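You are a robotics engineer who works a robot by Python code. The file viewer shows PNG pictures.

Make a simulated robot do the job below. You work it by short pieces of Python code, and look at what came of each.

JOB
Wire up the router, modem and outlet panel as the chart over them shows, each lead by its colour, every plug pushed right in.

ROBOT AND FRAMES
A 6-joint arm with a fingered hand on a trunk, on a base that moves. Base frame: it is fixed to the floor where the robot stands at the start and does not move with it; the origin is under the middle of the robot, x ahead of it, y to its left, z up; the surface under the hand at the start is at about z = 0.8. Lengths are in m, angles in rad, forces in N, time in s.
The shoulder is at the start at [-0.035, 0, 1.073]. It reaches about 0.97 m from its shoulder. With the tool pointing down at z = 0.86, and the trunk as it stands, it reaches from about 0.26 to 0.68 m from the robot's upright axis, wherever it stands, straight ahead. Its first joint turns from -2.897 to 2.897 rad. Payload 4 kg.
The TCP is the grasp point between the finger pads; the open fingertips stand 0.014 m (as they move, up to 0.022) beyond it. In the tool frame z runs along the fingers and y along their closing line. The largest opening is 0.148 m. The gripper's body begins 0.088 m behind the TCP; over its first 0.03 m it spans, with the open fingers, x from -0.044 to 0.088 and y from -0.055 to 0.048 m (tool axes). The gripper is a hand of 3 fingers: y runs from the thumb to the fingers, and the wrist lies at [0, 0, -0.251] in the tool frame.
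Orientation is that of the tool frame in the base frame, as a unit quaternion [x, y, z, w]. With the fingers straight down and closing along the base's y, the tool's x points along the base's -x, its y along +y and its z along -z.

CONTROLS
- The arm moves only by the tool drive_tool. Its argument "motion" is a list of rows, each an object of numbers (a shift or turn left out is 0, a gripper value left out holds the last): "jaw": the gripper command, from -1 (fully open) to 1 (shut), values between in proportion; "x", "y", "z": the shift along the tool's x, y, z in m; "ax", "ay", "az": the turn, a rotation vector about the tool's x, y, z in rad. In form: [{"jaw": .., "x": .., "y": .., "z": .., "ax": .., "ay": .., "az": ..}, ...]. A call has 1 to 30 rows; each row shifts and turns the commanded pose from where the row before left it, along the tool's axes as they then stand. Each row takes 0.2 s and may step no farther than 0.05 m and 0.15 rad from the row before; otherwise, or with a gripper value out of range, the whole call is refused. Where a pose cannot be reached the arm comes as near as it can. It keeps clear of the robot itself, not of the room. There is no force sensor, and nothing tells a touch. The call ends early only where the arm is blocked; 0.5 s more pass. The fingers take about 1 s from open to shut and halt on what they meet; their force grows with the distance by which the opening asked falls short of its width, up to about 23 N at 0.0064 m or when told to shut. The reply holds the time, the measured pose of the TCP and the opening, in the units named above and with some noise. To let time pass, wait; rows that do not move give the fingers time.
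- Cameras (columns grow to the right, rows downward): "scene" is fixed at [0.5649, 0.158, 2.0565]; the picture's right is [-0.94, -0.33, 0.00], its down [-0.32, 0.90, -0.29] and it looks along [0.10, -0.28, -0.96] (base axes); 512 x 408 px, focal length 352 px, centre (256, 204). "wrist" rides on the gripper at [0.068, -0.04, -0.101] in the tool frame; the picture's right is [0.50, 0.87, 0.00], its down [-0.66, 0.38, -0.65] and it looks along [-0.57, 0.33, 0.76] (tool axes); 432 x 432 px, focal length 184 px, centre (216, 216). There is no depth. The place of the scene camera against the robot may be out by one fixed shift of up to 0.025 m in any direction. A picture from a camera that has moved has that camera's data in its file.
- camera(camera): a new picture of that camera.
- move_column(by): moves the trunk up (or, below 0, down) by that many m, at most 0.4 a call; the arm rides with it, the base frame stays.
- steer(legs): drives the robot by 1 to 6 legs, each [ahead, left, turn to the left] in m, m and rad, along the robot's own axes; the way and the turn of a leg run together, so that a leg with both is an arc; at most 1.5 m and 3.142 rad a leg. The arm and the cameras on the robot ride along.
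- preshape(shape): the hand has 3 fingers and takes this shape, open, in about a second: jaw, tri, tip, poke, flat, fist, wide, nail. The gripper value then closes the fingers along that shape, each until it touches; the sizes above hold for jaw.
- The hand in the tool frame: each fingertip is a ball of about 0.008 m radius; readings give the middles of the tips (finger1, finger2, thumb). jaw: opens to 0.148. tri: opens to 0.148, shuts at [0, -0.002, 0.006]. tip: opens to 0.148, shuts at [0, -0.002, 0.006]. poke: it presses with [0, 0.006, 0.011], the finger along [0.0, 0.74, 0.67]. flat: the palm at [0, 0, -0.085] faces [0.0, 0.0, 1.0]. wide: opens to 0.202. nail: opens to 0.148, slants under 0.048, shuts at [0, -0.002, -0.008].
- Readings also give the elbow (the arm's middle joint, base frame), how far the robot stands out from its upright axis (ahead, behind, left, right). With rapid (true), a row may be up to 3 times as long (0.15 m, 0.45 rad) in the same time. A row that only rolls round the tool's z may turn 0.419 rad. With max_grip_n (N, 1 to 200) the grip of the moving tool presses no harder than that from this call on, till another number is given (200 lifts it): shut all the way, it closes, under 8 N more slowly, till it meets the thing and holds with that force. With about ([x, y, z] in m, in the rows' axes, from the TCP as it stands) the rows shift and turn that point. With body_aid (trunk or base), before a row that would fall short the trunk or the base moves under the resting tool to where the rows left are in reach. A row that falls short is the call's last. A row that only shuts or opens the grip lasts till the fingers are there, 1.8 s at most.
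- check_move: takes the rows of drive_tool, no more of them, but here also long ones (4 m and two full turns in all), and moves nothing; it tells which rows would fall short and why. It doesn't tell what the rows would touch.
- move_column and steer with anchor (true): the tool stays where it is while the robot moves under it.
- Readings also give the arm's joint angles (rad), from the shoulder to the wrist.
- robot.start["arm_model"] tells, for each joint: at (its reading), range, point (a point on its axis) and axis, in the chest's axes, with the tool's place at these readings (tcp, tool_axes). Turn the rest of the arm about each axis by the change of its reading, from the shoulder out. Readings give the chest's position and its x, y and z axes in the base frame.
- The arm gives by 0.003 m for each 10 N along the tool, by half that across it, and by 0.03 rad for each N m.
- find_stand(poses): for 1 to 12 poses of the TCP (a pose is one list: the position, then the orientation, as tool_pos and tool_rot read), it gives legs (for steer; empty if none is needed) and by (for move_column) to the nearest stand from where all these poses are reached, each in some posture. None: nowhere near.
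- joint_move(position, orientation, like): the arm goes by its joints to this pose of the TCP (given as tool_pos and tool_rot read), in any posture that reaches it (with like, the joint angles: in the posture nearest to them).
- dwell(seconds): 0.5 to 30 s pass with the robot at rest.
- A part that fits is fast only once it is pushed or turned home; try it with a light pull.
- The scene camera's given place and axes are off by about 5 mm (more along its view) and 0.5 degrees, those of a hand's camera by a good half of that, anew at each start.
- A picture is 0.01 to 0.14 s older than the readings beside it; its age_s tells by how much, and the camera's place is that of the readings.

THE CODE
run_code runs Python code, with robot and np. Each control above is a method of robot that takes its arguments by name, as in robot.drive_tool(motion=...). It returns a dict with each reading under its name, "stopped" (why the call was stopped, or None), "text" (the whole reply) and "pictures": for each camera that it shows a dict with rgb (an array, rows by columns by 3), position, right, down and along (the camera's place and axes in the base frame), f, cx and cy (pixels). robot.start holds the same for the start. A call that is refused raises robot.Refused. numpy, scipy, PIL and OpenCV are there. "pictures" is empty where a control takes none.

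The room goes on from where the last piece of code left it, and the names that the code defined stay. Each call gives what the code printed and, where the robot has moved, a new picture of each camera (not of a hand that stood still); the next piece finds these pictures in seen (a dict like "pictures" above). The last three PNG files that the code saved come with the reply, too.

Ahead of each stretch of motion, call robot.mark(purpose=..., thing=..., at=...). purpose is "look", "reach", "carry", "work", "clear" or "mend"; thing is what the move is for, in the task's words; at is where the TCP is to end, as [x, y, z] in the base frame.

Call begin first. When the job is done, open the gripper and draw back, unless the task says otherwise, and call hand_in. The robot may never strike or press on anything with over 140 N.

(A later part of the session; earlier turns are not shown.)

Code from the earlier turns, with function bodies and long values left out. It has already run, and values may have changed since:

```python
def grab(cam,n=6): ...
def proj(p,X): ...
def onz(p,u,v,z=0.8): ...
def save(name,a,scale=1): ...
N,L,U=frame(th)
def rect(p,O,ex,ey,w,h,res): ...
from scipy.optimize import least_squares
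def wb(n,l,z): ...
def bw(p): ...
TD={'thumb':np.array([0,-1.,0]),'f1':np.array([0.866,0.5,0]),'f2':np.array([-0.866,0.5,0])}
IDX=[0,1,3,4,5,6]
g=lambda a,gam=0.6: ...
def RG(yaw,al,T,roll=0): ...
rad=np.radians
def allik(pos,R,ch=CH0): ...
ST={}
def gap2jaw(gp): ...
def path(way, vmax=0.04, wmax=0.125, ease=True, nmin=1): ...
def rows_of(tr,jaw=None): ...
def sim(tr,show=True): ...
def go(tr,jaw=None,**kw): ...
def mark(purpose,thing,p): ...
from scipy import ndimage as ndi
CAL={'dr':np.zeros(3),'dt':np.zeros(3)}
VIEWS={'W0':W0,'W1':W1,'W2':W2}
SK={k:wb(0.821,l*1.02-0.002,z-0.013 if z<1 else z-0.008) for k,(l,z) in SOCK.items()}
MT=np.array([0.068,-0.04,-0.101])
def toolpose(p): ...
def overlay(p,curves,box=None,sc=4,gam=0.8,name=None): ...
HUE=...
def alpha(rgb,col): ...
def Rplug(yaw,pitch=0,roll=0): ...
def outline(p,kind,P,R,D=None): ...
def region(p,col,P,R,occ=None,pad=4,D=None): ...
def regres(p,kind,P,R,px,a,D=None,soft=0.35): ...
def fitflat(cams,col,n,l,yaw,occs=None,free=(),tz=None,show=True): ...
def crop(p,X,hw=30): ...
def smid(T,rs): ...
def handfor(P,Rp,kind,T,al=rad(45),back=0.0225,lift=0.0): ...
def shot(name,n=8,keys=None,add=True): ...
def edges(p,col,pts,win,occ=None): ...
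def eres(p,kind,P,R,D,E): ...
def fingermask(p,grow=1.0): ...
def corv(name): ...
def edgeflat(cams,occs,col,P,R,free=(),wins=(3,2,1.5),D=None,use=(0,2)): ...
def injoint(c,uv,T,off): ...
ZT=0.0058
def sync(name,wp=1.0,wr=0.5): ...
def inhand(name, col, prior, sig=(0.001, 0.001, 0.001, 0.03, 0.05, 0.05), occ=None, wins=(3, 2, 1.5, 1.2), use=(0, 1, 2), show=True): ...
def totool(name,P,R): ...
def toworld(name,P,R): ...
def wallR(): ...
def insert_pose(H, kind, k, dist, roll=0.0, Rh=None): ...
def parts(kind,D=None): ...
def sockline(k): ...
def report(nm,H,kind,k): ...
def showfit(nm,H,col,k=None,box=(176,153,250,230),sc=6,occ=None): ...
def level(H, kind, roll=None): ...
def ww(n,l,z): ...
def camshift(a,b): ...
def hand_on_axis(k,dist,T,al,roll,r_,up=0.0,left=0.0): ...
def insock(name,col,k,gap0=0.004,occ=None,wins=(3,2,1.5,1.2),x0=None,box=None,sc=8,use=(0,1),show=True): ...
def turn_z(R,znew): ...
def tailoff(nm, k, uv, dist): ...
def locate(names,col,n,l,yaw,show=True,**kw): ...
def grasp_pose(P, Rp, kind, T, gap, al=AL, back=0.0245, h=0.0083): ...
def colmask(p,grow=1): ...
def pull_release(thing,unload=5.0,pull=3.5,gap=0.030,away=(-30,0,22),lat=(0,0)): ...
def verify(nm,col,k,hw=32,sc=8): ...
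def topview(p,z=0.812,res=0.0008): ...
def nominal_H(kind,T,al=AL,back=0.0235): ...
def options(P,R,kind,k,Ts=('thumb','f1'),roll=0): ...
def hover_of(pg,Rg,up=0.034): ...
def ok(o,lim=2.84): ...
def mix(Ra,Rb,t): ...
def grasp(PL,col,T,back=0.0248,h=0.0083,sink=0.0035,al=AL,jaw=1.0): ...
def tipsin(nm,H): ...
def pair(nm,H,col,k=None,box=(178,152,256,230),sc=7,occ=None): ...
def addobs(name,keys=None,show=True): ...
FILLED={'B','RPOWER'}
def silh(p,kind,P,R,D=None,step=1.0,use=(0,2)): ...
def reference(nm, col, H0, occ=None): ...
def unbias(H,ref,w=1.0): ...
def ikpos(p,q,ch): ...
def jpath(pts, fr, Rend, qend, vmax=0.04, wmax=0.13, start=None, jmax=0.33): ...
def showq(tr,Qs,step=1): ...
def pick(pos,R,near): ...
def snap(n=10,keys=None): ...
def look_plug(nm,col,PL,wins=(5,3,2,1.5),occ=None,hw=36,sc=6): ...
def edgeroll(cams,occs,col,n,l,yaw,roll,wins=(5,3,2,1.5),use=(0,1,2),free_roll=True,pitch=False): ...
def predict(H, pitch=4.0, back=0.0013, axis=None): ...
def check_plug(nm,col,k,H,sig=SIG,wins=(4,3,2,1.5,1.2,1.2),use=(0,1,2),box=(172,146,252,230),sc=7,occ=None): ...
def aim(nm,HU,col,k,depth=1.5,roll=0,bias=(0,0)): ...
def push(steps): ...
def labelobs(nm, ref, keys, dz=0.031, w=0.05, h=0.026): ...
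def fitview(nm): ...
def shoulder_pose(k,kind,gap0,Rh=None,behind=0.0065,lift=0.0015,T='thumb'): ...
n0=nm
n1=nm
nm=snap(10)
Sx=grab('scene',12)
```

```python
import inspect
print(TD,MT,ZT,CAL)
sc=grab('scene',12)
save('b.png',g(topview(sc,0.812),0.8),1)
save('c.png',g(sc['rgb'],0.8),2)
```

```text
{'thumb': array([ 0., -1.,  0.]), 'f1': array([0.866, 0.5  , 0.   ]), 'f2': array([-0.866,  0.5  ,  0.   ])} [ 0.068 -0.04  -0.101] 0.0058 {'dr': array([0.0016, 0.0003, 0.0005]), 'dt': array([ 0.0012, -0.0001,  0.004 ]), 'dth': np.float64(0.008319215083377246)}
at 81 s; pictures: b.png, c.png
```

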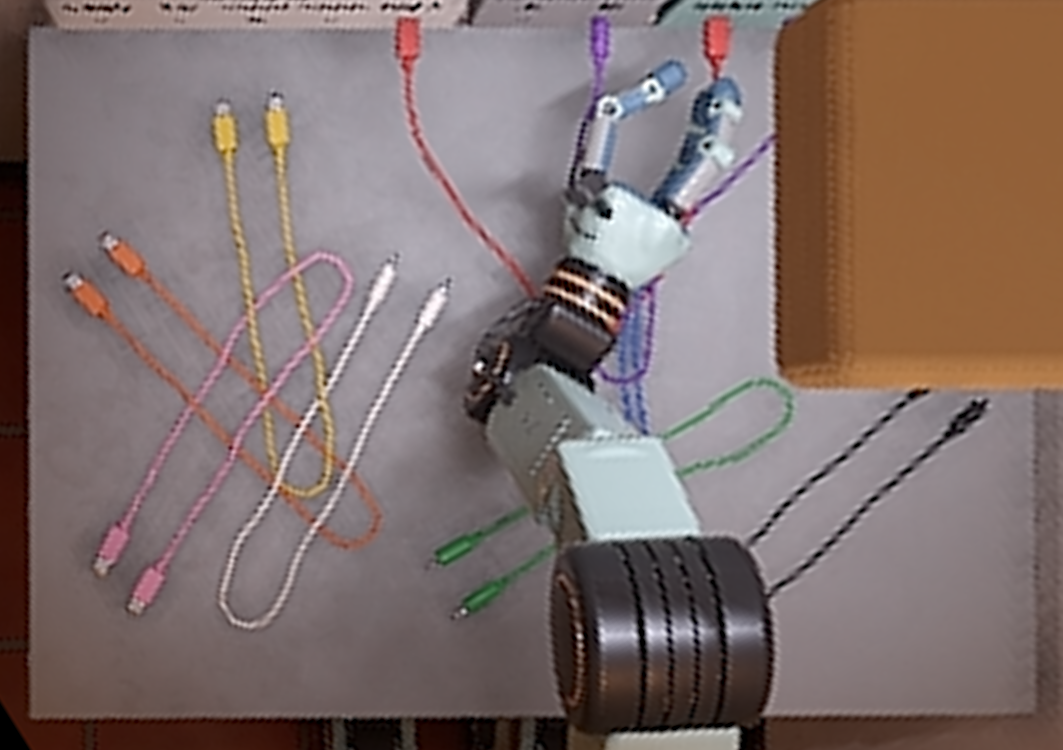

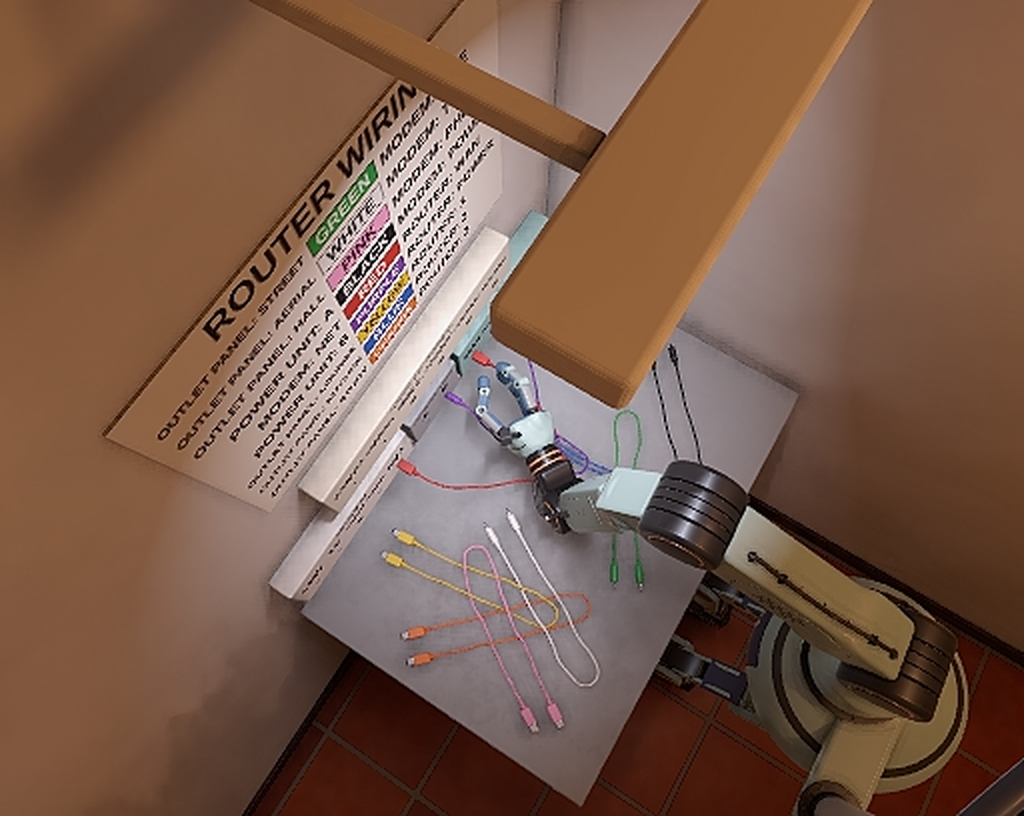

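```python
c=corv('W48')
save('a.png',g(c['rgb'],0.8),2)
pt,Rt=toolpose(c['raw'])
print(bw(pt),[bw(Rt[:,i]) for i in range(3)])
for t in ST['tips']: print(t,bw(pt+Rt@t))
print(FILLED)
for k in SK: print(k,bw(SK[k]))
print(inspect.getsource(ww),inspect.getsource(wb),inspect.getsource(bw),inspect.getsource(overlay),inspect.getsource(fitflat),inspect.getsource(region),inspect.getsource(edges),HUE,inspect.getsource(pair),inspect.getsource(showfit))
```

```text
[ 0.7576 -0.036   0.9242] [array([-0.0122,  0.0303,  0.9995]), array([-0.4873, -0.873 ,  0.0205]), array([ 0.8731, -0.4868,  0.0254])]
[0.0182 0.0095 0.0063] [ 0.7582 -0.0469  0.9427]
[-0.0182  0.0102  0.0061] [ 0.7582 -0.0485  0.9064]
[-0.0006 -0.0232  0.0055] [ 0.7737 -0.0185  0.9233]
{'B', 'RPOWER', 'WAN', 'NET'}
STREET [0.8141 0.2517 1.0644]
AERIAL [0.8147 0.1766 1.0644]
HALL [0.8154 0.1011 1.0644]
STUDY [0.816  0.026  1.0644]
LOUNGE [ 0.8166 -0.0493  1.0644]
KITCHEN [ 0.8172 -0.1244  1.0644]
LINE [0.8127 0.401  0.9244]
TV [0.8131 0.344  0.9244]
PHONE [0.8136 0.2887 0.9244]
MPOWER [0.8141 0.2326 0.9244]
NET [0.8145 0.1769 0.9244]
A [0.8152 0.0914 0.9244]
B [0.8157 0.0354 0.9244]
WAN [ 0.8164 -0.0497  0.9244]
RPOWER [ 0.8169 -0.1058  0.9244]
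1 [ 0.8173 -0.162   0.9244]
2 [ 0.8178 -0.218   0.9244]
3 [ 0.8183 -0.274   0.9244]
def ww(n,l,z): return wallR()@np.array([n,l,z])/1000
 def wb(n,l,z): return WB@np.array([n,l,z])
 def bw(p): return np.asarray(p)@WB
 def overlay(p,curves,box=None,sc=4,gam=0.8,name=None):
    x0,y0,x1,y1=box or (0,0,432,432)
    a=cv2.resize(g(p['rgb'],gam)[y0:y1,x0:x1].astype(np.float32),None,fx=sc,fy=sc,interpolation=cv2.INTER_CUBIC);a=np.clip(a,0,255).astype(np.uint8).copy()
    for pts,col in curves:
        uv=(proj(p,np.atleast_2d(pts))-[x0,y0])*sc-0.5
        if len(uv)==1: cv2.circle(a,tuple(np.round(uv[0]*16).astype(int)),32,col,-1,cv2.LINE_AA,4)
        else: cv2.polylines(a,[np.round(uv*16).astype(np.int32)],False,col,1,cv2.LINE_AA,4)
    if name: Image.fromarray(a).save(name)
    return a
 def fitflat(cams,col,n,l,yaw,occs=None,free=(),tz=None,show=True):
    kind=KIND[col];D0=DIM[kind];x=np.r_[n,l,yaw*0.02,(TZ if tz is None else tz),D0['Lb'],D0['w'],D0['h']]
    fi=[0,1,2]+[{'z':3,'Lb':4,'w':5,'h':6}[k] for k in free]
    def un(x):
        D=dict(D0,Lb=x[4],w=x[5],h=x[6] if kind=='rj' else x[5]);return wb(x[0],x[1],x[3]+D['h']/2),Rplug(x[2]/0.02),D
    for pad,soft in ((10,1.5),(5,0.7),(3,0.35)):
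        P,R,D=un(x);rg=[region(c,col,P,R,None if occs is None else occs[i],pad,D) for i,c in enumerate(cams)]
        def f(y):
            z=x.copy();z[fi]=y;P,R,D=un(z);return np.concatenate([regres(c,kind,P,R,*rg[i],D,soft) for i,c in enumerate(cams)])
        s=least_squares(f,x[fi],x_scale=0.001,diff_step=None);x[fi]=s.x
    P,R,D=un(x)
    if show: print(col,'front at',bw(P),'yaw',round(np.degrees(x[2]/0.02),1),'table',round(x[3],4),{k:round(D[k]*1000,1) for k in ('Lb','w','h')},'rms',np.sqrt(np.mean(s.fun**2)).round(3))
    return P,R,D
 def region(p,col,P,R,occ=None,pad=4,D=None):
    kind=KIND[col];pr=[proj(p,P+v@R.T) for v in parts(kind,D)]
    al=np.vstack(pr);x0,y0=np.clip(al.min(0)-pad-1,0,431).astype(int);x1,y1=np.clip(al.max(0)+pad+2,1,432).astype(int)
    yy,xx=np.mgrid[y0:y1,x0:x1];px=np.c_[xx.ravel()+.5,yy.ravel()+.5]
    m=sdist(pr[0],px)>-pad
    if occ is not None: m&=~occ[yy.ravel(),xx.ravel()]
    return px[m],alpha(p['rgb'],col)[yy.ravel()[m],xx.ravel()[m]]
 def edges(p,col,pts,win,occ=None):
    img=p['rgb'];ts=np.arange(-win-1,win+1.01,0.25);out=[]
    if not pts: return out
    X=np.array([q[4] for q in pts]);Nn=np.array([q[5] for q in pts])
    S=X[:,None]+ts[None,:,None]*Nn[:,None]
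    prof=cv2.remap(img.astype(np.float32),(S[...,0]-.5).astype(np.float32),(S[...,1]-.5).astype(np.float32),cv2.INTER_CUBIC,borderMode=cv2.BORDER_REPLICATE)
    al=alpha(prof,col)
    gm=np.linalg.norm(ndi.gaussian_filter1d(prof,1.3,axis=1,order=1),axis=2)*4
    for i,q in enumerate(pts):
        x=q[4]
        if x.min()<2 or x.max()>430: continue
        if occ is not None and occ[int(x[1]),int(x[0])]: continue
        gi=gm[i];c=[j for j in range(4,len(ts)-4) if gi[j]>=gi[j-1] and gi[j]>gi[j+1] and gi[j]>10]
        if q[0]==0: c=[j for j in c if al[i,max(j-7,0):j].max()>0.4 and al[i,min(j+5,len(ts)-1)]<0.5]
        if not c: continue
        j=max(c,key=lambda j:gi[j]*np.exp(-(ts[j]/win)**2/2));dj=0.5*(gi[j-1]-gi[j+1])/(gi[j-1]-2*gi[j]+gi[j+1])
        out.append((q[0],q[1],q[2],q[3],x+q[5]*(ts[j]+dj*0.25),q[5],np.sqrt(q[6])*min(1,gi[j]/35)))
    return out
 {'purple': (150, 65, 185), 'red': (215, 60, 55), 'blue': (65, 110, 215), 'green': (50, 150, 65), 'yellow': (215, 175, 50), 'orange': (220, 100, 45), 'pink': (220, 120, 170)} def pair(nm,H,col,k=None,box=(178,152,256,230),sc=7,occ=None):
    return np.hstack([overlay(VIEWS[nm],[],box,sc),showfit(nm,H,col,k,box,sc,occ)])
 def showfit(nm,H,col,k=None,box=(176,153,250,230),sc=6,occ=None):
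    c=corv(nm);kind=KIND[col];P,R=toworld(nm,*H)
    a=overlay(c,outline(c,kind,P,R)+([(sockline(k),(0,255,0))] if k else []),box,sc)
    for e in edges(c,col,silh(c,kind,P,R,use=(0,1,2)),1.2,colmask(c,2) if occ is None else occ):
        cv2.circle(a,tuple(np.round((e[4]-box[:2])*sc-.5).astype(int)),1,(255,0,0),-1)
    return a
at 81 s; pictures: a.png
```

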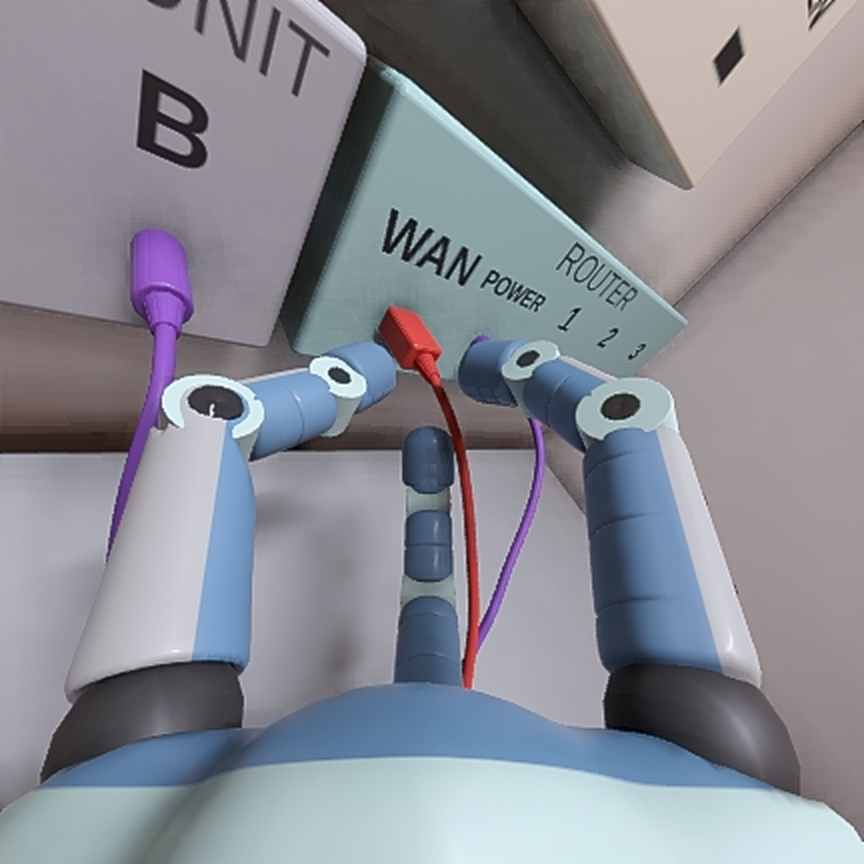

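```python
for l,yaw in ((-0.03,0),(-0.03,15),(-0.03,-15),(0.0,0)):
    print(l,yaw);options(wb(0.67,l,0.806),Rplug(rad(yaw)),'rj','2',Ts=('thumb',))
for k in ('1','3','KITCHEN','LOUNGE','STUDY','HALL'):
    options(wb(0.67,-0.03,0.806),Rplug(0),'rj',k,Ts=('thumb','f1'))
```

```text
-0.03 0
thumb grasp [[0.22, 0.61, 2.16, 2.84, 0.68, 0.13]] 2 [[0.5, 0.69, 1.44, -1.63, -0.43, -1.78], [0.5, 0.69, 1.44, 1.51, 0.43, 1.36]]
-0.03 15
thumb grasp [[0.34, 0.64, 2.08, -0.8, -0.71, -2.84], [0.34, 0.64, 2.08, 2.34, 0.71, 0.3]] 2 [[0.5, 0.69, 1.44, -1.63, -0.43, -1.78], [0.5, 0.69, 1.44, 1.51, 0.43, 1.36]]
-0.03 -15
thumb grasp [] 2 [[0.5, 0.69, 1.44, -1.63, -0.43, -1.78], [0.5, 0.69, 1.44, 1.51, 0.43, 1.36]]
0.0 0
thumb grasp [] 2 [[0.5, 0.69, 1.44, -1.63, -0.43, -1.78], [0.5, 0.69, 1.44, 1.51, 0.43, 1.36]]
thumb grasp [[0.22, 0.61, 2.16, 2.84, 0.68, 0.13]] 1 [[0.42, 0.63, 1.56, -1.45, -0.36, -1.92], [0.42, 0.63, 1.56, 1.69, 0.36, 1.22]]
f1 grasp [[0.22, 0.61, 2.16, 2.84, 0.68, -1.97], [0.22, 0.61, 2.16, -0.3, -0.68, 1.17]] 1 [[0.42, 0.63, 1.56, 1.69, 0.36, -0.88], [0.42, 0.63, 1.56, -1.45, -0.36, 2.27]]
thumb grasp [[0.22, 0.61, 2.16, 2.84, 0.68, 0.13]] 3 [[0.58, 0.77, 1.3, -1.78, -0.51, -1.66], [0.58, 0.77, 1.3, 1.36, 0.51, 1.49]]
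f1 grasp [[0.22, 0.61, 2.16, 2.84, 0.68, -1.97], [0.22, 0.61, 2.16, -0.3, -0.68, 1.17]] 3 [[0.58, 0.77, 1.3, 1.36, 0.51, -0.61], [0.58, 0.77, 1.3, -1.78, -0.51, 2.53]]
thumb grasp [[0.22, 0.61, 2.16, 2.84, 0.68, 0.13]] KITCHEN [[0.37, 0.4, 1.51, -2.15, -0.39, -1.15], [0.37, 0.4, 1.51, 0.99, 0.39, 1.99]]
f1 grasp [[0.22, 0.61, 2.16, 2.84, 0.68, -1.97], [0.22, 0.61, 2.16, -0.3, -0.68, 1.17]] KITCHEN [[0.37, 0.4, 1.51, 0.99, 0.38, -0.1]]
thumb grasp [[0.22, 0.61, 2.16, 2.84, 0.68, 0.13]] LOUNGE [[0.23, 0.34, 1.6, -2.26, -0.26, -0.98], [0.23, 0.34, 1.6, 0.88, 0.26, 2.16]]
f1 grasp [[0.22, 0.61, 2.16, 2.84, 0.68, -1.97], [0.22, 0.61, 2.16, -0.3, -0.68, 1.17]] LOUNGE [[0.23, 0.34, 1.6, 0.88, 0.26, 0.07]]
thumb grasp [[0.22, 0.61, 2.16, 2.84, 0.68, 0.13]] STUDY [[0.07, 0.31, 1.65, 0.45, 0.16, 2.66], [0.07, 0.31, 1.65, -2.69, -0.16, -0.48]]
f1 grasp [[0.22, 0.61, 2.16, 2.84, 0.68, -1.97], [0.22, 0.61, 2.16, -0.3, -0.68, 1.17]] STUDY [[0.07, 0.31, 1.65, 0.45, 0.16, 0.57], [0.07, 0.31, 1.65, -2.7, -0.16, -2.58]]
thumb grasp [[0.22, 0.61, 2.16, 2.84, 0.68, 0.13]] HALL [[-0.08, 0.31, 1.65, -0.43, 0.16, -2.68], [-0.08, 0.31, 1.65, 2.71, -0.16, 0.46]]
f1 grasp [[0.22, 0.61, 2.16, 2.84, 0.68, -1.97], [0.22, 0.61, 2.16, -0.3, -0.68, 1.17]] HALL [[-0.08, 0.31, 1.65, -0.43, 0.16, 1.51], [-0.08, 0.31, 1.65, 2.71, -0.16, -1.63]]
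at 81 s; pictures: none, as the robot has not moved
```

```python
PLb=(wb(0.675,-0.025,0.806),Rplug(rad(8)))
pg,Rg=grasp_pose(*PLb,'rj','thumb',0.034)
print(bw(pg))
Rh_=RG(rad(8),rad(42),'thumb')
ph=wb(0.640,-0.030,0.895)
print([q[IDX].round(2) for q in allik(ph,Rh_,ST['ch'])])
qe=pick(ph,Rh_,np.array([0,0,0,0,-0.5,-0.6,-2.9]))
tr,Qs=jpath([wb(0.735,-0.018,0.930),wb(0.69,-0.012,0.94),ph],[0.08,0.55,1.0],Rh_,qe)
showq(tr,Qs)
print(robot.check_move(motion=rows_of(tr))['text'])
```

```text
[ 0.6542 -0.0279  0.8215]
[array([ 0.28,  0.39,  2.11, -0.96, -0.38, -2.5 ]), array([0.28, 0.39, 2.11, 2.18, 0.38, 0.64])]
[-0.08  0.79  1.9  -2.51  1.31 -1.78] [ 0.746 -0.025  0.928] wrist [0.53 0.1  0.94] z [ 0.87 -0.49 -0.04]
[-0.12  0.7   1.95 -2.4   1.19 -1.83] [ 0.732 -0.017  0.931] wrist [0.52 0.12 0.97] z [ 0.84 -0.53 -0.15]
[-0.14  0.64  1.96 -2.29  1.06 -1.88] [ 0.723 -0.014  0.933] wrist [0.52 0.12 1.  ] z [ 0.8  -0.55 -0.26]
[-0.14  0.58  1.95 -2.17  0.93 -1.94] [ 0.716 -0.013  0.935] wrist [0.53 0.13 1.03] z [ 0.75 -0.55 -0.36]
[-0.14  0.53  1.94 -2.06  0.81 -1.99] [ 0.71  -0.012  0.937] wrist [0.53 0.12 1.05] z [ 0.71 -0.54 -0.46]
[-0.12  0.48  1.94 -1.95  0.69 -2.04] [ 0.705 -0.011  0.938] wrist [0.54 0.12 1.07] z [ 0.67 -0.5  -0.54]
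[-0.09  0.44  1.93 -1.84  0.57 -2.09] [ 0.699 -0.011  0.939] wrist [0.54 0.1  1.09] z [ 0.64 -0.46 -0.62]
[-0.06  0.4   1.93 -1.73  0.46 -2.14] [ 0.693 -0.011  0.94 ] wrist [0.54 0.09 1.11] z [ 0.62 -0.39 -0.68]
[-0.02  0.37  1.94 -1.62  0.34 -2.19] [ 0.686 -0.013  0.94 ] wrist [0.54 0.07 1.12] z [ 0.6  -0.32 -0.73]
[ 0.03  0.35  1.95 -1.52  0.23 -2.24] [ 0.679 -0.014  0.938] wrist [0.53 0.05 1.13] z [ 0.59 -0.24 -0.77]
[ 0.08  0.34  1.97 -1.41  0.11 -2.29] [ 0.672 -0.016  0.933] wrist [0.52 0.02 1.13] z [ 0.59 -0.16 -0.79]
[ 0.13  0.34  2.   -1.3  -0.01 -2.34] [ 0.665 -0.019  0.927] wrist [0.52 0.   1.13] z [ 0.59 -0.09 -0.8 ]
[ 0.18  0.34  2.03 -1.19 -0.13 -2.39] [ 0.657 -0.021  0.919] wrist [ 0.5  -0.02  1.12] z [ 0.61 -0.01 -0.79]
[ 0.23  0.36  2.07 -1.07 -0.25 -2.45] [ 0.649 -0.025  0.908] wrist [ 0.49 -0.04  1.1 ] z [ 0.63  0.05 -0.77]
[ 0.26  0.38  2.1  -0.99 -0.34 -2.48] [ 0.643 -0.028  0.899] wrist [ 0.48 -0.05  1.09] z [ 0.65  0.08 -0.75]
[ 0.28  0.39  2.11 -0.96 -0.38 -2.5 ] [ 0.64  -0.03   0.895] wrist [ 0.47 -0.05  1.08] z [ 0.66  0.09 -0.74]
every row is in reach
fingertips at the last pose, as now bent (base frame): [[0.613, -0.189, 0.884], [0.616, -0.153, 0.884], [0.637, -0.173, 0.904]]
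at 81 s; pictures: scene, wrist
```

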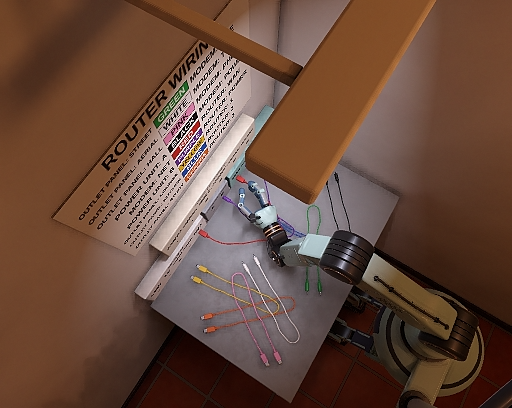

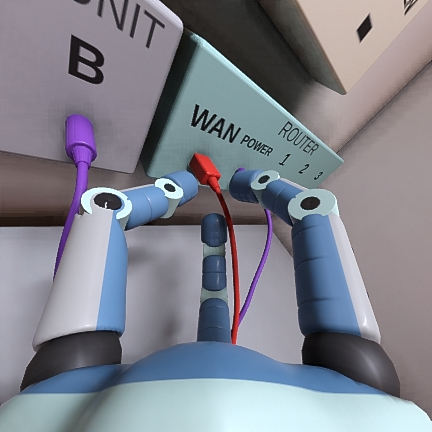

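```python
mark("reach","blue lead's plug",pg)
go(tr,jaw=gap2jaw(0.034))
nm=snap(10);print(nm)
save('a.png',g(VIEWS[nm]['rgb'],0.8),2)
```

```text
t 85.1 at [ 0.6405 -0.0293  0.8952] err mm [0.5172 0.6549 0.2   ] rot err deg [-0.31  0.04  0.01] gap 0.0339 q [ 0.274  0.389  2.112 -0.944 -0.374 -2.513]
W49 sockets ['MPOWER', 'A']
W49
at 85 s; pictures: scene, wrist, a.png
```

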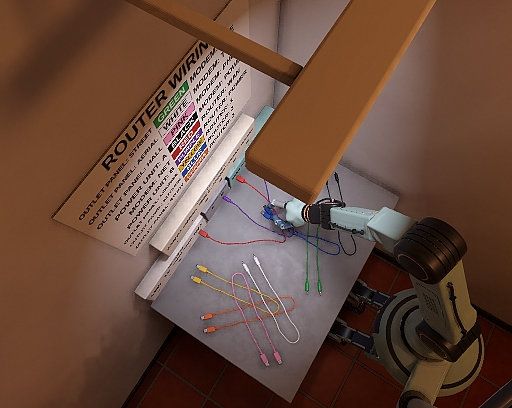

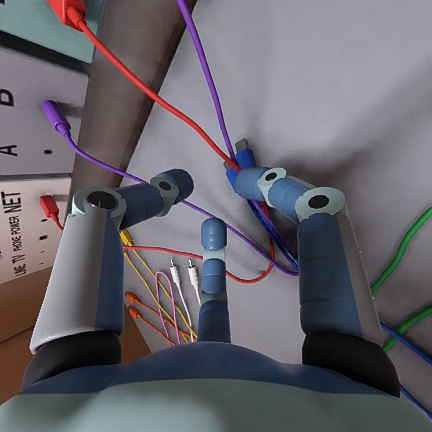

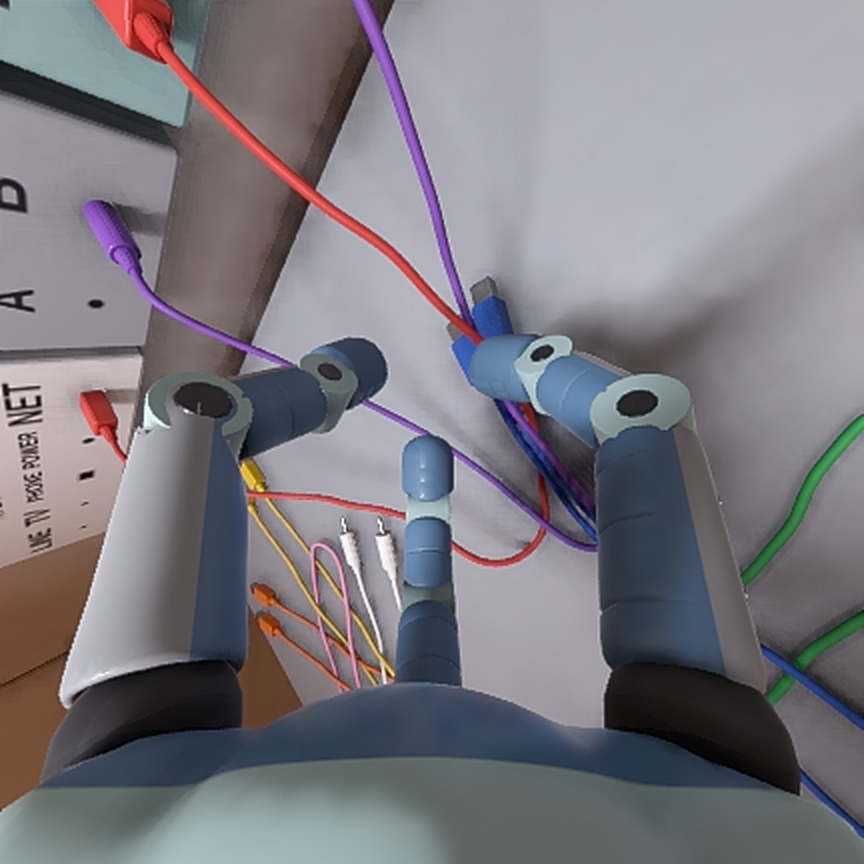

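```python
c=corv(nm)
sc=grab('scene',16)
save('a.png',overlay(c,[],(200,120,320,300),5,gam=0.7))
save('b.png',g(topview(sc,0.806),0.8),1)
save('c.png',np.hstack([g(rect(sc,wb(0.80,0.10,0.806),-L,-N,0.25,0.32,0.0004),0.7),g(rect(c,wb(0.80,0.10,0.806),-L,-N,0.25,0.32,0.0004),0.7)]))
for uv in ((242,143),(229,165)): print(bw(onz(c,*uv,0.808)))
```

```text
[ 0.6951 -0.0457  0.808 ]
[ 0.6897 -0.0189  0.808 ]
at 85 s; pictures: a.png, b.png, c.png
```

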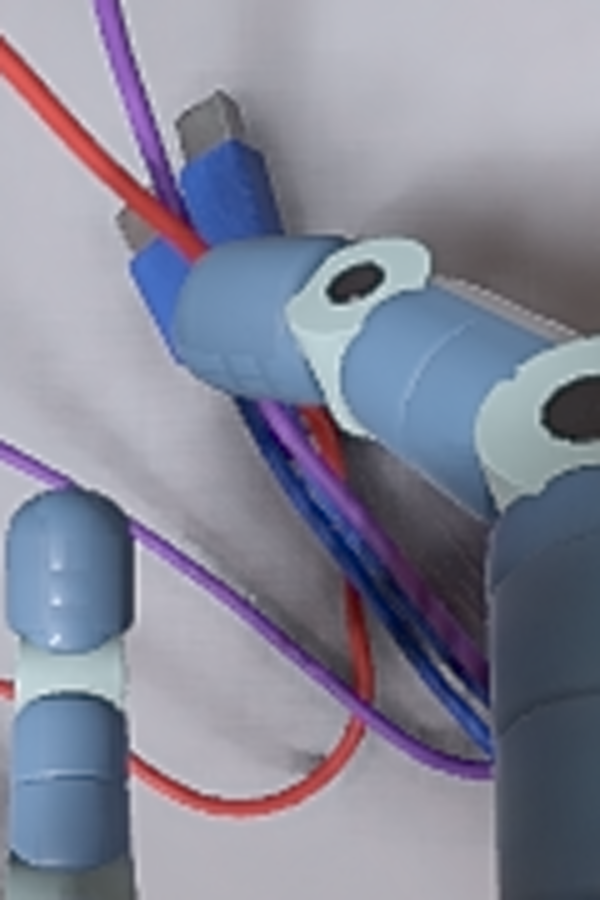

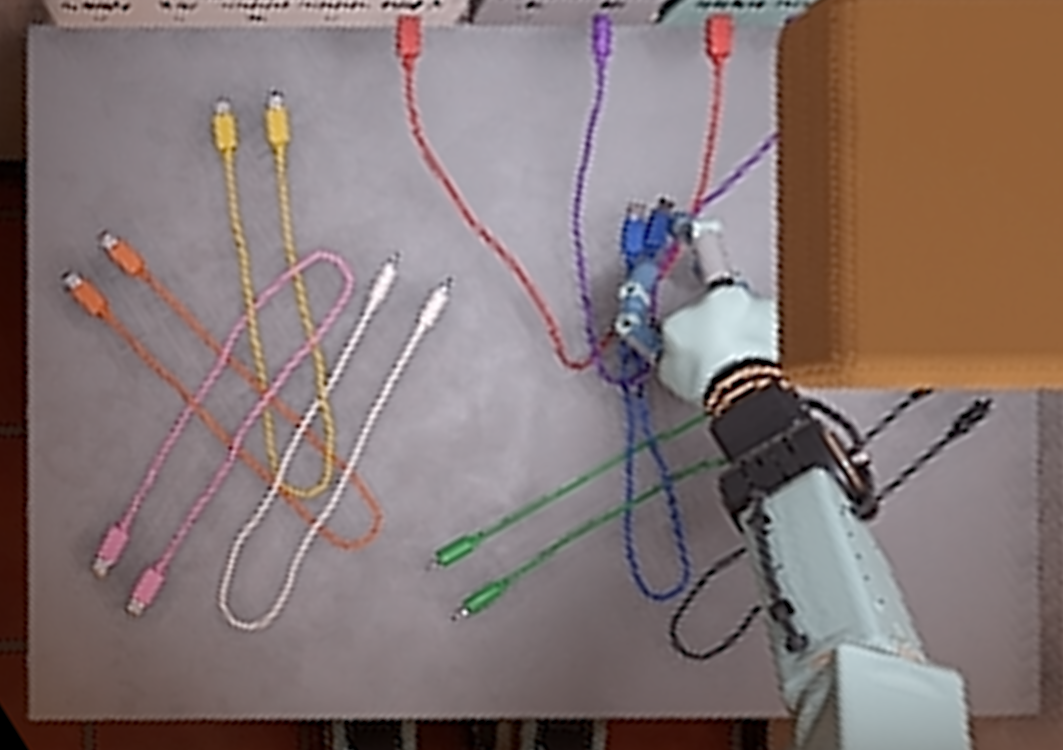

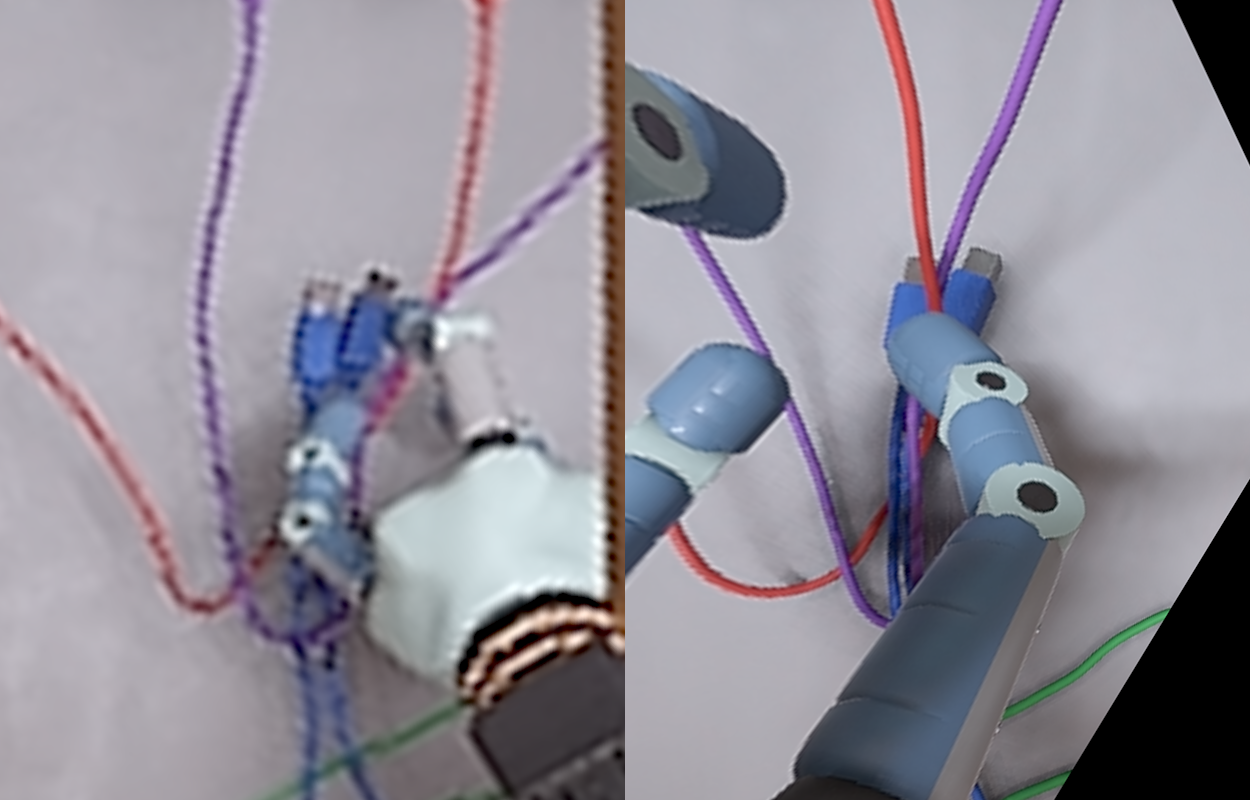

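```python
c=corv('W49');occ=fingermask(c,1)
occ2=occ|ndi.binary_dilation((alpha(c['rgb'],'red')>0.3)|(alpha(c['rgb'],'purple')>0.4),iterations=1)
PR=edgeroll([c],[occ2],'blue',0.686,-0.043,rad(-20),0,wins=(4,3,2,1.5))
PLf=edgeroll([c],[occ2],'blue',0.682,-0.019,rad(-5),0,wins=(4,3,2,1.5))
box=(212,130,272,205)
save('a.png',np.hstack([overlay(c,[],box,9),overlay(c,outline(c,'rj',*PR)+outline(c,'rj',*PLf),box,9)]))
print(bw(c['position']))
# scene camera shift check
for k in ('NET','B','WAN'):
    X=SK[k]-N*0.014;print(k,proj(sc,X))
X=PLf[0]-PLf[1][:,0]*0.0135;print(proj(sc,X))
save('b.png',overlay(sc,[(SK[k]-N*0.014,(0,255,0)) for k in ('NET','B','WAN')]+[(X,(255,255,0)),(PR[0]-PR[1][:,0]*0.0135,(255,255,0))],(190,165,320,260),8))
```

```text
blue front [ 0.6858 -0.0401  0.8077] yaw -27.0 roll 13.3 pitch -0.0 rms 0.27 [55]
blue front [ 0.6826 -0.019   0.8096] yaw -11.5 roll -38.7 pitch -0.0 rms 0.2 [34]
[ 0.6128 -0.1017  0.9935]
NET [199.0895 235.1047]
B [222.8164 200.0708]
WAN [236.4338 179.9641]
[263.5196 216.5163]
at 85 s; pictures: a.png, b.png
```

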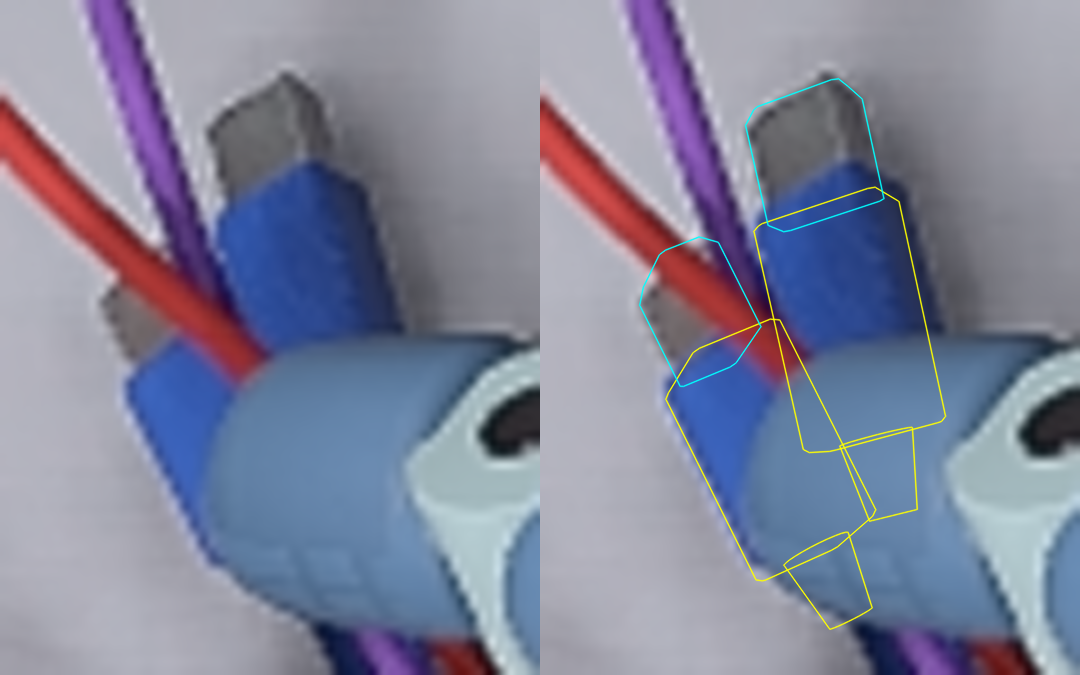

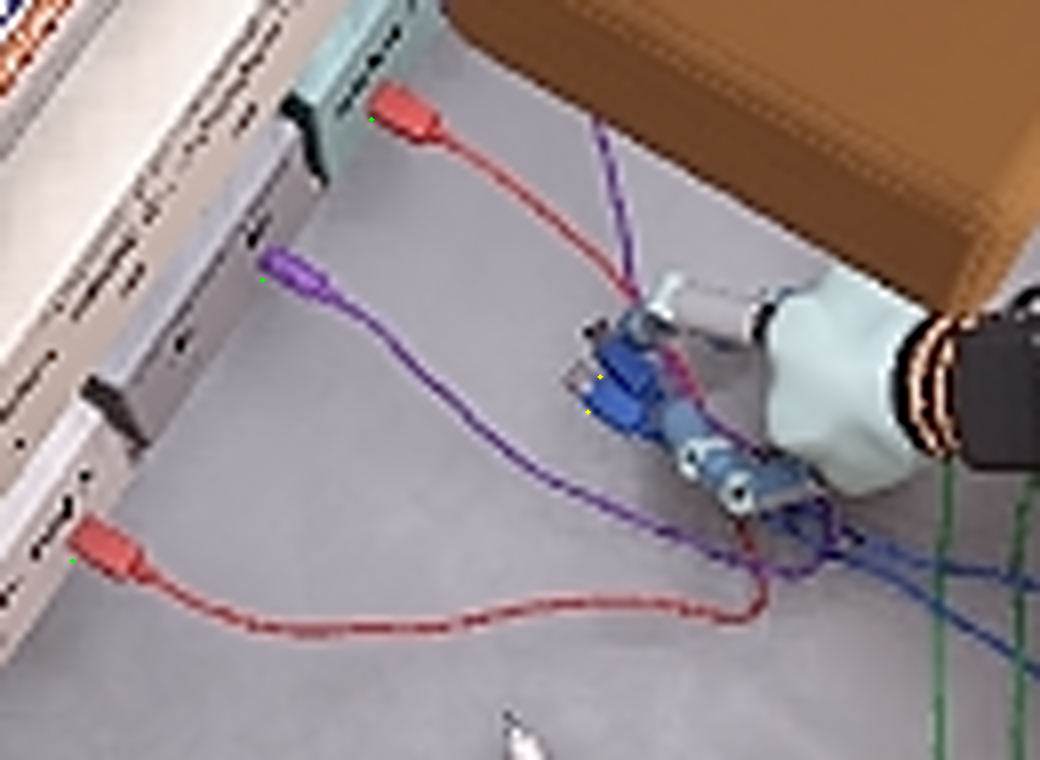

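```python
def cent(p,col,uv,r=7):
    a=alpha(p['rgb'],col);a=ndi.grey_opening(a,size=(3,3));yy,xx=np.mgrid[:a.shape[0],:a.shape[1]]
    w=a*(np.hypot(xx+.5-uv[0],yy+.5-uv[1])<r);return np.array([(w*(xx+.5)).sum(),(w*(yy+.5)).sum()])/w.sum()
pairs=[(SK['NET']-N*0.0145,np.array([105,548])/8+[190,165]),(SK['B']-N*0.015,np.array([289,270])/8+[190,165]),(SK['WAN']-N*0.0145,np.array([400,110])/8+[190,165]),(wb(0.668,-0.017,0.807),np.array([616,406])/8+[190,165])]
def shifted(p,d): return dict(p,position=np.array(p['position'])+d)
s=least_squares(lambda d:np.r_[np.concatenate([proj(shifted(sc,d),X)-uv for X,uv in pairs])/0.3,d/0.012],np.zeros(3));SCD=s.x;print(bw(SCD),s.fun.round(1))
def scene(n=12): return shifted(grab('scene',n),SCD)
scc=shifted(sc,SCD)
def trace(ca,pts,cb,ptsb):
    # 3D points: rays of view a against the polyline of view b
    from scipy.interpolate import interp1d
    B=np.array(ptsb,float);t=np.linspace(0,len(B)-1,400);B=interp1d(np.arange(len(B)),B,axis=0)(t);out=[]
    for uv in pts:
        zs=np.linspace(0.795,0.95,156);X=np.array([onz(ca,*uv,z) for z in zs]);d=np.linalg.norm(proj(cb,X)[:,None]-B[None],axis=2).min(1);i=d.argmin();out.append(np.r_[bw(X[i]),d[i]])
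    return np.array(out)
S_=lambda l:[np.array(p)/8+[190,165] for p in l]
W_2=lambda l:[np.array(p)/2 for p in l]
redS=S_([(440,133),(520,190),(580,243),(630,295),(670,352),(695,395),(720,460),(742,525),(760,570),(760,605),(735,620),(660,605),(560,605)])
redW=W_2([(165,50),(240,130),(310,197),(385,250),(430,298),(470,335),(525,405),(540,450),(543,500),(540,535),(500,562),(460,550),(400,512),(300,497)])
print('red');print(trace(c,redW,scc,redS).round(3))
purS=S_([(598,125),(615,200),(632,290),(665,355),(710,420),(760,455),(825,495),(832,540),(815,568),(780,575),(700,545),(620,510),(540,475),(460,408),(400,348),(330,295)])
purW=W_2([(365,10),(400,110),(435,220),(462,310),(510,405),(550,460),(590,505),(590,548),(550,530),(500,485),(455,452),(400,420),(290,365),(200,330),(150,297)])
print('purple');print(trace(c,purW,scc,purS).round(3))
```

```text
[0.0064 0.0109 0.0032] [-0.9  0.5  1.3  0.4 -0.4  0.1 -0.1 -1.1  0.7  0.8  0.3]
red
[[ 0.779 -0.05   0.924  0.058]
 [ 0.745 -0.05   0.916  0.143]
 [ 0.721 -0.049  0.904  0.125]
 [ 0.7   -0.049  0.884  0.151]
 [ 0.681 -0.046  0.872  0.102]
 [ 0.665 -0.043  0.855  0.068]
 [ 0.631 -0.03   0.824  0.074]
 [ 0.609 -0.015  0.81   0.094]
 [ 0.585  0.004  0.805  0.054]
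 [ 0.569  0.018  0.807  0.05 ]
 [ 0.576  0.019  0.849  0.092]
 [ 0.588  0.053  0.832  0.076]
 [ 0.62  -0.005  0.907  0.134]
 [ 0.638 -0.01   0.939  0.23 ]]
purple
[[ 0.728 -0.095  0.904  0.066]
 [ 0.716 -0.084  0.891  0.037]
 [ 0.697 -0.067  0.873  0.125]
 [ 0.674 -0.047  0.857  0.088]
 [ 0.634 -0.03   0.837  0.063]
 [ 0.603 -0.025  0.83   0.097]
 [ 0.576 -0.026  0.827  0.077]
 [ 0.551 -0.001  0.804  0.057]
 [ 0.581 -0.019  0.856  0.073]
 [ 0.607 -0.018  0.865  0.104]
 [ 0.628 -0.018  0.878  0.117]
 [ 0.646 -0.022  0.899  0.162]
 [ 0.719  0.037  0.877  0.072]
 [ 0.744  0.037  0.911  0.177]
 [ 0.765  0.038  0.923  0.269]]
at 85 s; pictures: none, as the robot has not moved
```

```python
def tip_at(X,Rh,f,gap):
    r_=(gap+0.0157)/2;return X-Rh@(TD[f]*r_+np.array([0,0,ZT]))
for al in (15,25,35,50):
    for yaw in (-5,5,15):
        Rh=RG(rad(yaw),rad(al),'thumb');p=tip_at(wb(0.68 if al<50 else 0.657,-0.031,0.809),Rh,'f1',0.03)
        print(al,yaw,[q[IDX].round(2).tolist() for q in allik(p,Rh,ST['ch'])])
for ro in (-25,-40,0,-60,-90):
    PR=edgeroll([c],[occ2],'blue',0.686,-0.043,rad(-20),rad(ro),wins=(3,2,1.5),pitch=True)
PR=edgeroll([c],[occ2],'blue',0.686,-0.043,rad(-20),rad(-25),wins=(3,2,1.5),pitch=True)
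PLf=edgeroll([c],[occ2],'blue',0.682,-0.018,rad(-5),0,wins=(3,2,1.5),free_roll=False)
save('a.png',np.hstack([overlay(c,[],box,9),overlay(c,outline(c,'rj',*PR)+outline(c,'rj',*PLf),box,9)]))
```

```text
15 -5 []
15 5 [[0.14, 0.67, 1.59, 0.18, 0.47, 2.78]]
15 15 [[0.16, 0.67, 1.59, 0.28, 0.49, 2.5], [0.16, 0.67, 1.59, -2.86, -0.49, -0.64]]
25 -5 [[0.12, 0.62, 1.75, 0.19, 0.17, 2.94]]
25 5 [[0.16, 0.62, 1.76, 0.63, 0.21, 2.32], [0.16, 0.62, 1.76, -2.52, -0.21, -0.82]]
25 15 [[0.19, 0.62, 1.75, -2.33, -0.29, -1.19], [0.19, 0.62, 1.75, 0.82, 0.29, 1.95]]
35 -5 [[0.12, 0.6, 1.9, -0.26, -0.14, -2.9]]
35 5 [[0.17, 0.6, 1.9, -0.96, -0.21, -2.39], [0.17, 0.6, 1.9, 2.19, 0.21, 0.75]]
35 15 [[0.22, 0.61, 1.88, -1.34, -0.31, -2.2], [0.22, 0.61, 1.88, 1.8, 0.31, 0.95]]
50 -5 []
50 5 [[0.21, 0.62, 2.13, -0.41, -0.67, -2.98], [0.21, 0.62, 2.13, 2.74, 0.67, 0.16]]
50 15 [[0.29, 0.63, 2.09, -0.73, -0.69, -2.87], [0.29, 0.63, 2.09, 2.41, 0.69, 0.27]]
blue front [ 0.688  -0.0394  0.8044] yaw -19.6 roll 3.5 pitch -16.4 rms 0.2 [64]
blue front [ 0.6879 -0.0396  0.8049] yaw -19.7 roll 0.9 pitch -16.2 rms 0.22 [55]
blue front [ 0.6882 -0.0393  0.8041] yaw -19.7 roll 4.6 pitch -16.8 rms 0.21 [67]
blue front [ 0.6853 -0.0399  0.8101] yaw -13.6 roll -47.9 pitch -16.0 rms 0.32 [67]
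blue front [ 0.6864 -0.0408  0.8083] yaw -22.2 roll -106.8 pitch -9.3 rms 0.33 [53]
blue front [ 0.688  -0.0394  0.8044] yaw -19.6 roll 3.5 pitch -16.4 rms 0.2 [64]
blue front [ 0.6838 -0.0186  0.8062] yaw -12.1 roll -0.0 pitch -0.0 rms 0.23 [38]
at 85 s; pictures: a.png
```

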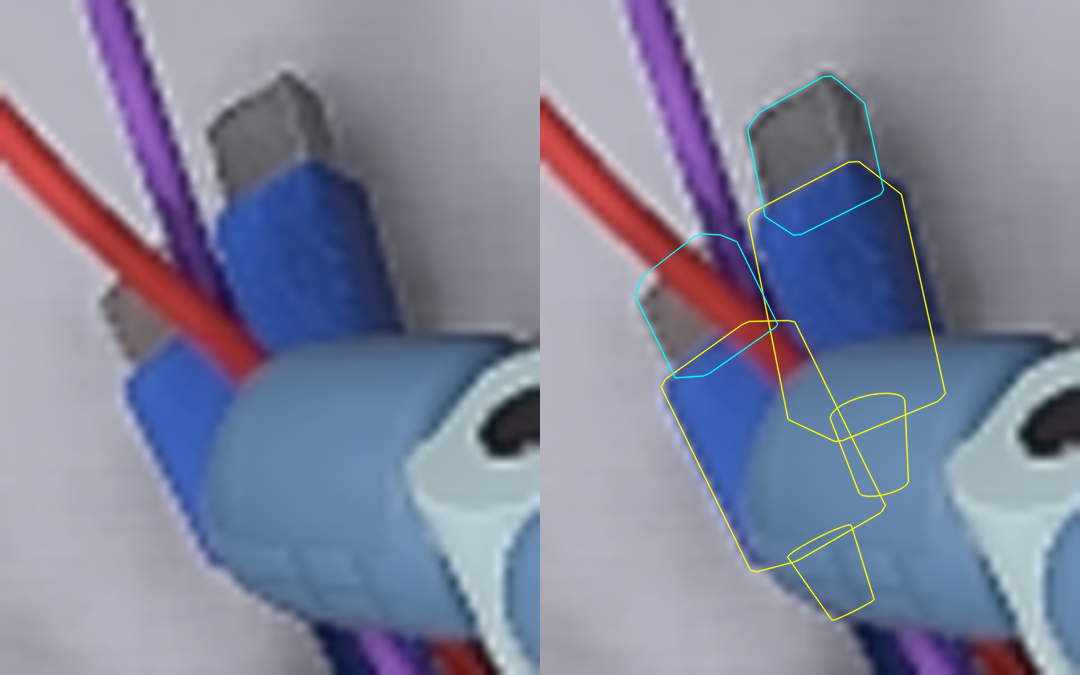

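```python
def W_f(n,l,z,al,yaw,gap=0.030,f='f1',T='thumb'):
    Rh=RG(rad(yaw),rad(al),T);return tip_at(wb(n,l,z),Rh,f,gap),Rh
tr=path([W_f(0.675,-0.024,0.877,35,13),W_f(0.711,-0.031,0.845,28,15),W_f(0.714,-0.034,0.8105,27,15)],vmax=0.03)
o=sim(tr)
if ok(o):
    mark("reach","blue lead's plug (part it from its twin)",tr[-1][0])
    go(tr,jaw=gap2jaw(0.030))
    nm=snap(10);print(nm)
    save('a.png',overlay(corv(nm),[],(130,120,320,310),5,gam=0.7))
```

```text
[[ 0.24  0.4   2.05 -1.15 -0.32 -2.31  0.    0.65 -0.02  0.89  0.5  -0.04  1.09]
 [ 0.21  0.45  1.92 -1.68 -0.27 -1.79  0.    0.68 -0.    0.89  0.53 -0.04  1.09]
 [ 0.19  0.53  1.77 -2.16 -0.3  -1.33  0.    0.7  -0.01  0.87  0.57 -0.04  1.09]
 [ 0.19  0.61  1.66 -2.38 -0.34 -1.12  0.    0.71 -0.01  0.85  0.6  -0.04  1.07]
 [ 0.19  0.66  1.64 -2.36 -0.33 -1.14  0.    0.72 -0.01  0.83  0.6  -0.04  1.05]
 [ 0.19  0.68  1.64 -2.35 -0.32 -1.16  0.    0.72 -0.01  0.82  0.61 -0.04  1.04]]
t 86.7 at [ 0.7167 -0.0113  0.8208] err mm [ 0.5391  1.6532 -0.0547] rot err deg [-0.21  0.2   0.28] gap 0.0296 q [ 0.188  0.677  1.63  -2.368 -0.325 -1.14 ]
W50 sockets []
W50
at 87 s; pictures: scene, wrist, a.png
```

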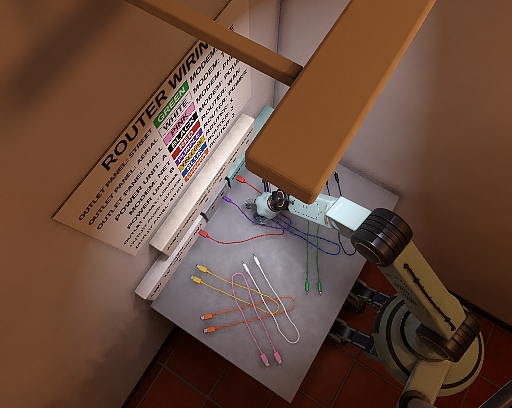

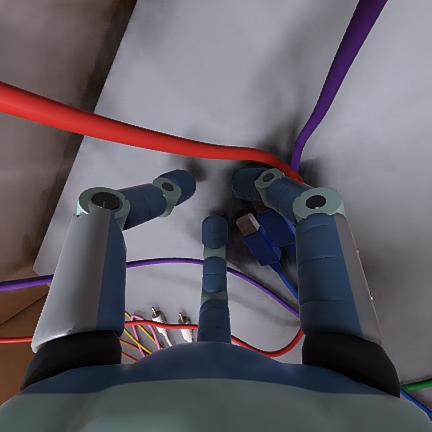

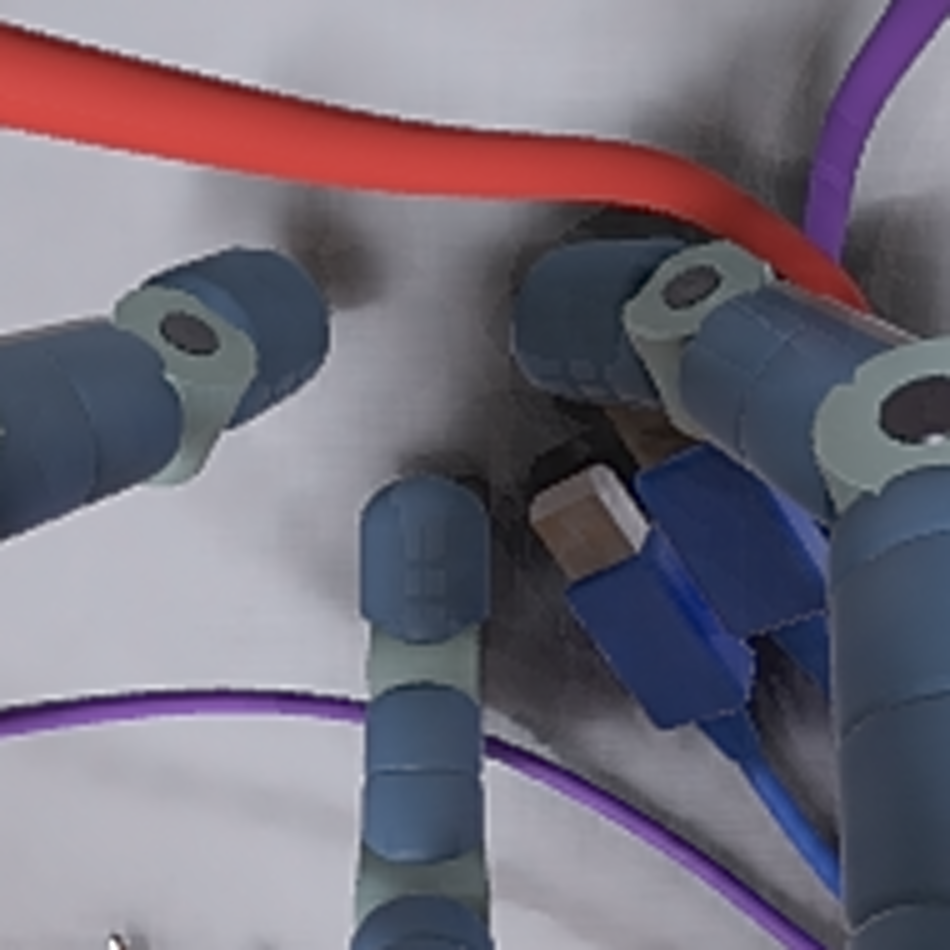

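```python
c=corv('W50');occ=fingermask(c,1)
P1=edgeroll([c],[occ],'blue',0.6838,-0.0186,rad(-12),0,wins=(6,4,3,2,1.5),pitch=True)
P1f=edgeroll([c],[occ],'blue',0.6838,-0.0186,rad(-12),0,wins=(6,4,3,2,1.5),free_roll=False)
P2=edgeroll([c],[occ],'blue',0.688,-0.0394,rad(-20),0,wins=(5,3,2,1.5),pitch=True)
box=(222,180,312,300)
pt,Rt=toolpose(c['raw'])
save('a.png',np.hstack([overlay(c,[],box,6,gam=0.55),overlay(c,outline(c,'rj',*P1)+outline(c,'rj',*P2),box,6,gam=0.55)]))
for t in ST['tips']: print(bw(pt+Rt@t))
for P,R in (P1,P2): print('nose',bw(P+R[:,0]*0.0134),'rear',bw(P-R[:,0]*0.027))
```

```text
blue front [ 0.6842 -0.0185  0.8079] yaw -5.9 roll 14.7 pitch 4.2 rms 0.21 [88]
blue front [ 0.6837 -0.0175  0.8061] yaw -3.3 roll 0.0 pitch 0.0 rms 0.27 [84]
blue front [ 0.6922 -0.0373  0.8095] yaw -11.9 roll 19.8 pitch -13.4 rms 0.18 [22]
[ 0.7152 -0.0355  0.8113]
[0.7037 0.002  0.8108]
[ 0.7387 -0.0082  0.825 ]
nose [ 0.6974 -0.0198  0.8088] rear [ 0.6574 -0.0157  0.8059]
nose [ 0.7049 -0.04    0.8064] rear [ 0.6665 -0.0319  0.8158]
at 87 s; pictures: a.png
```

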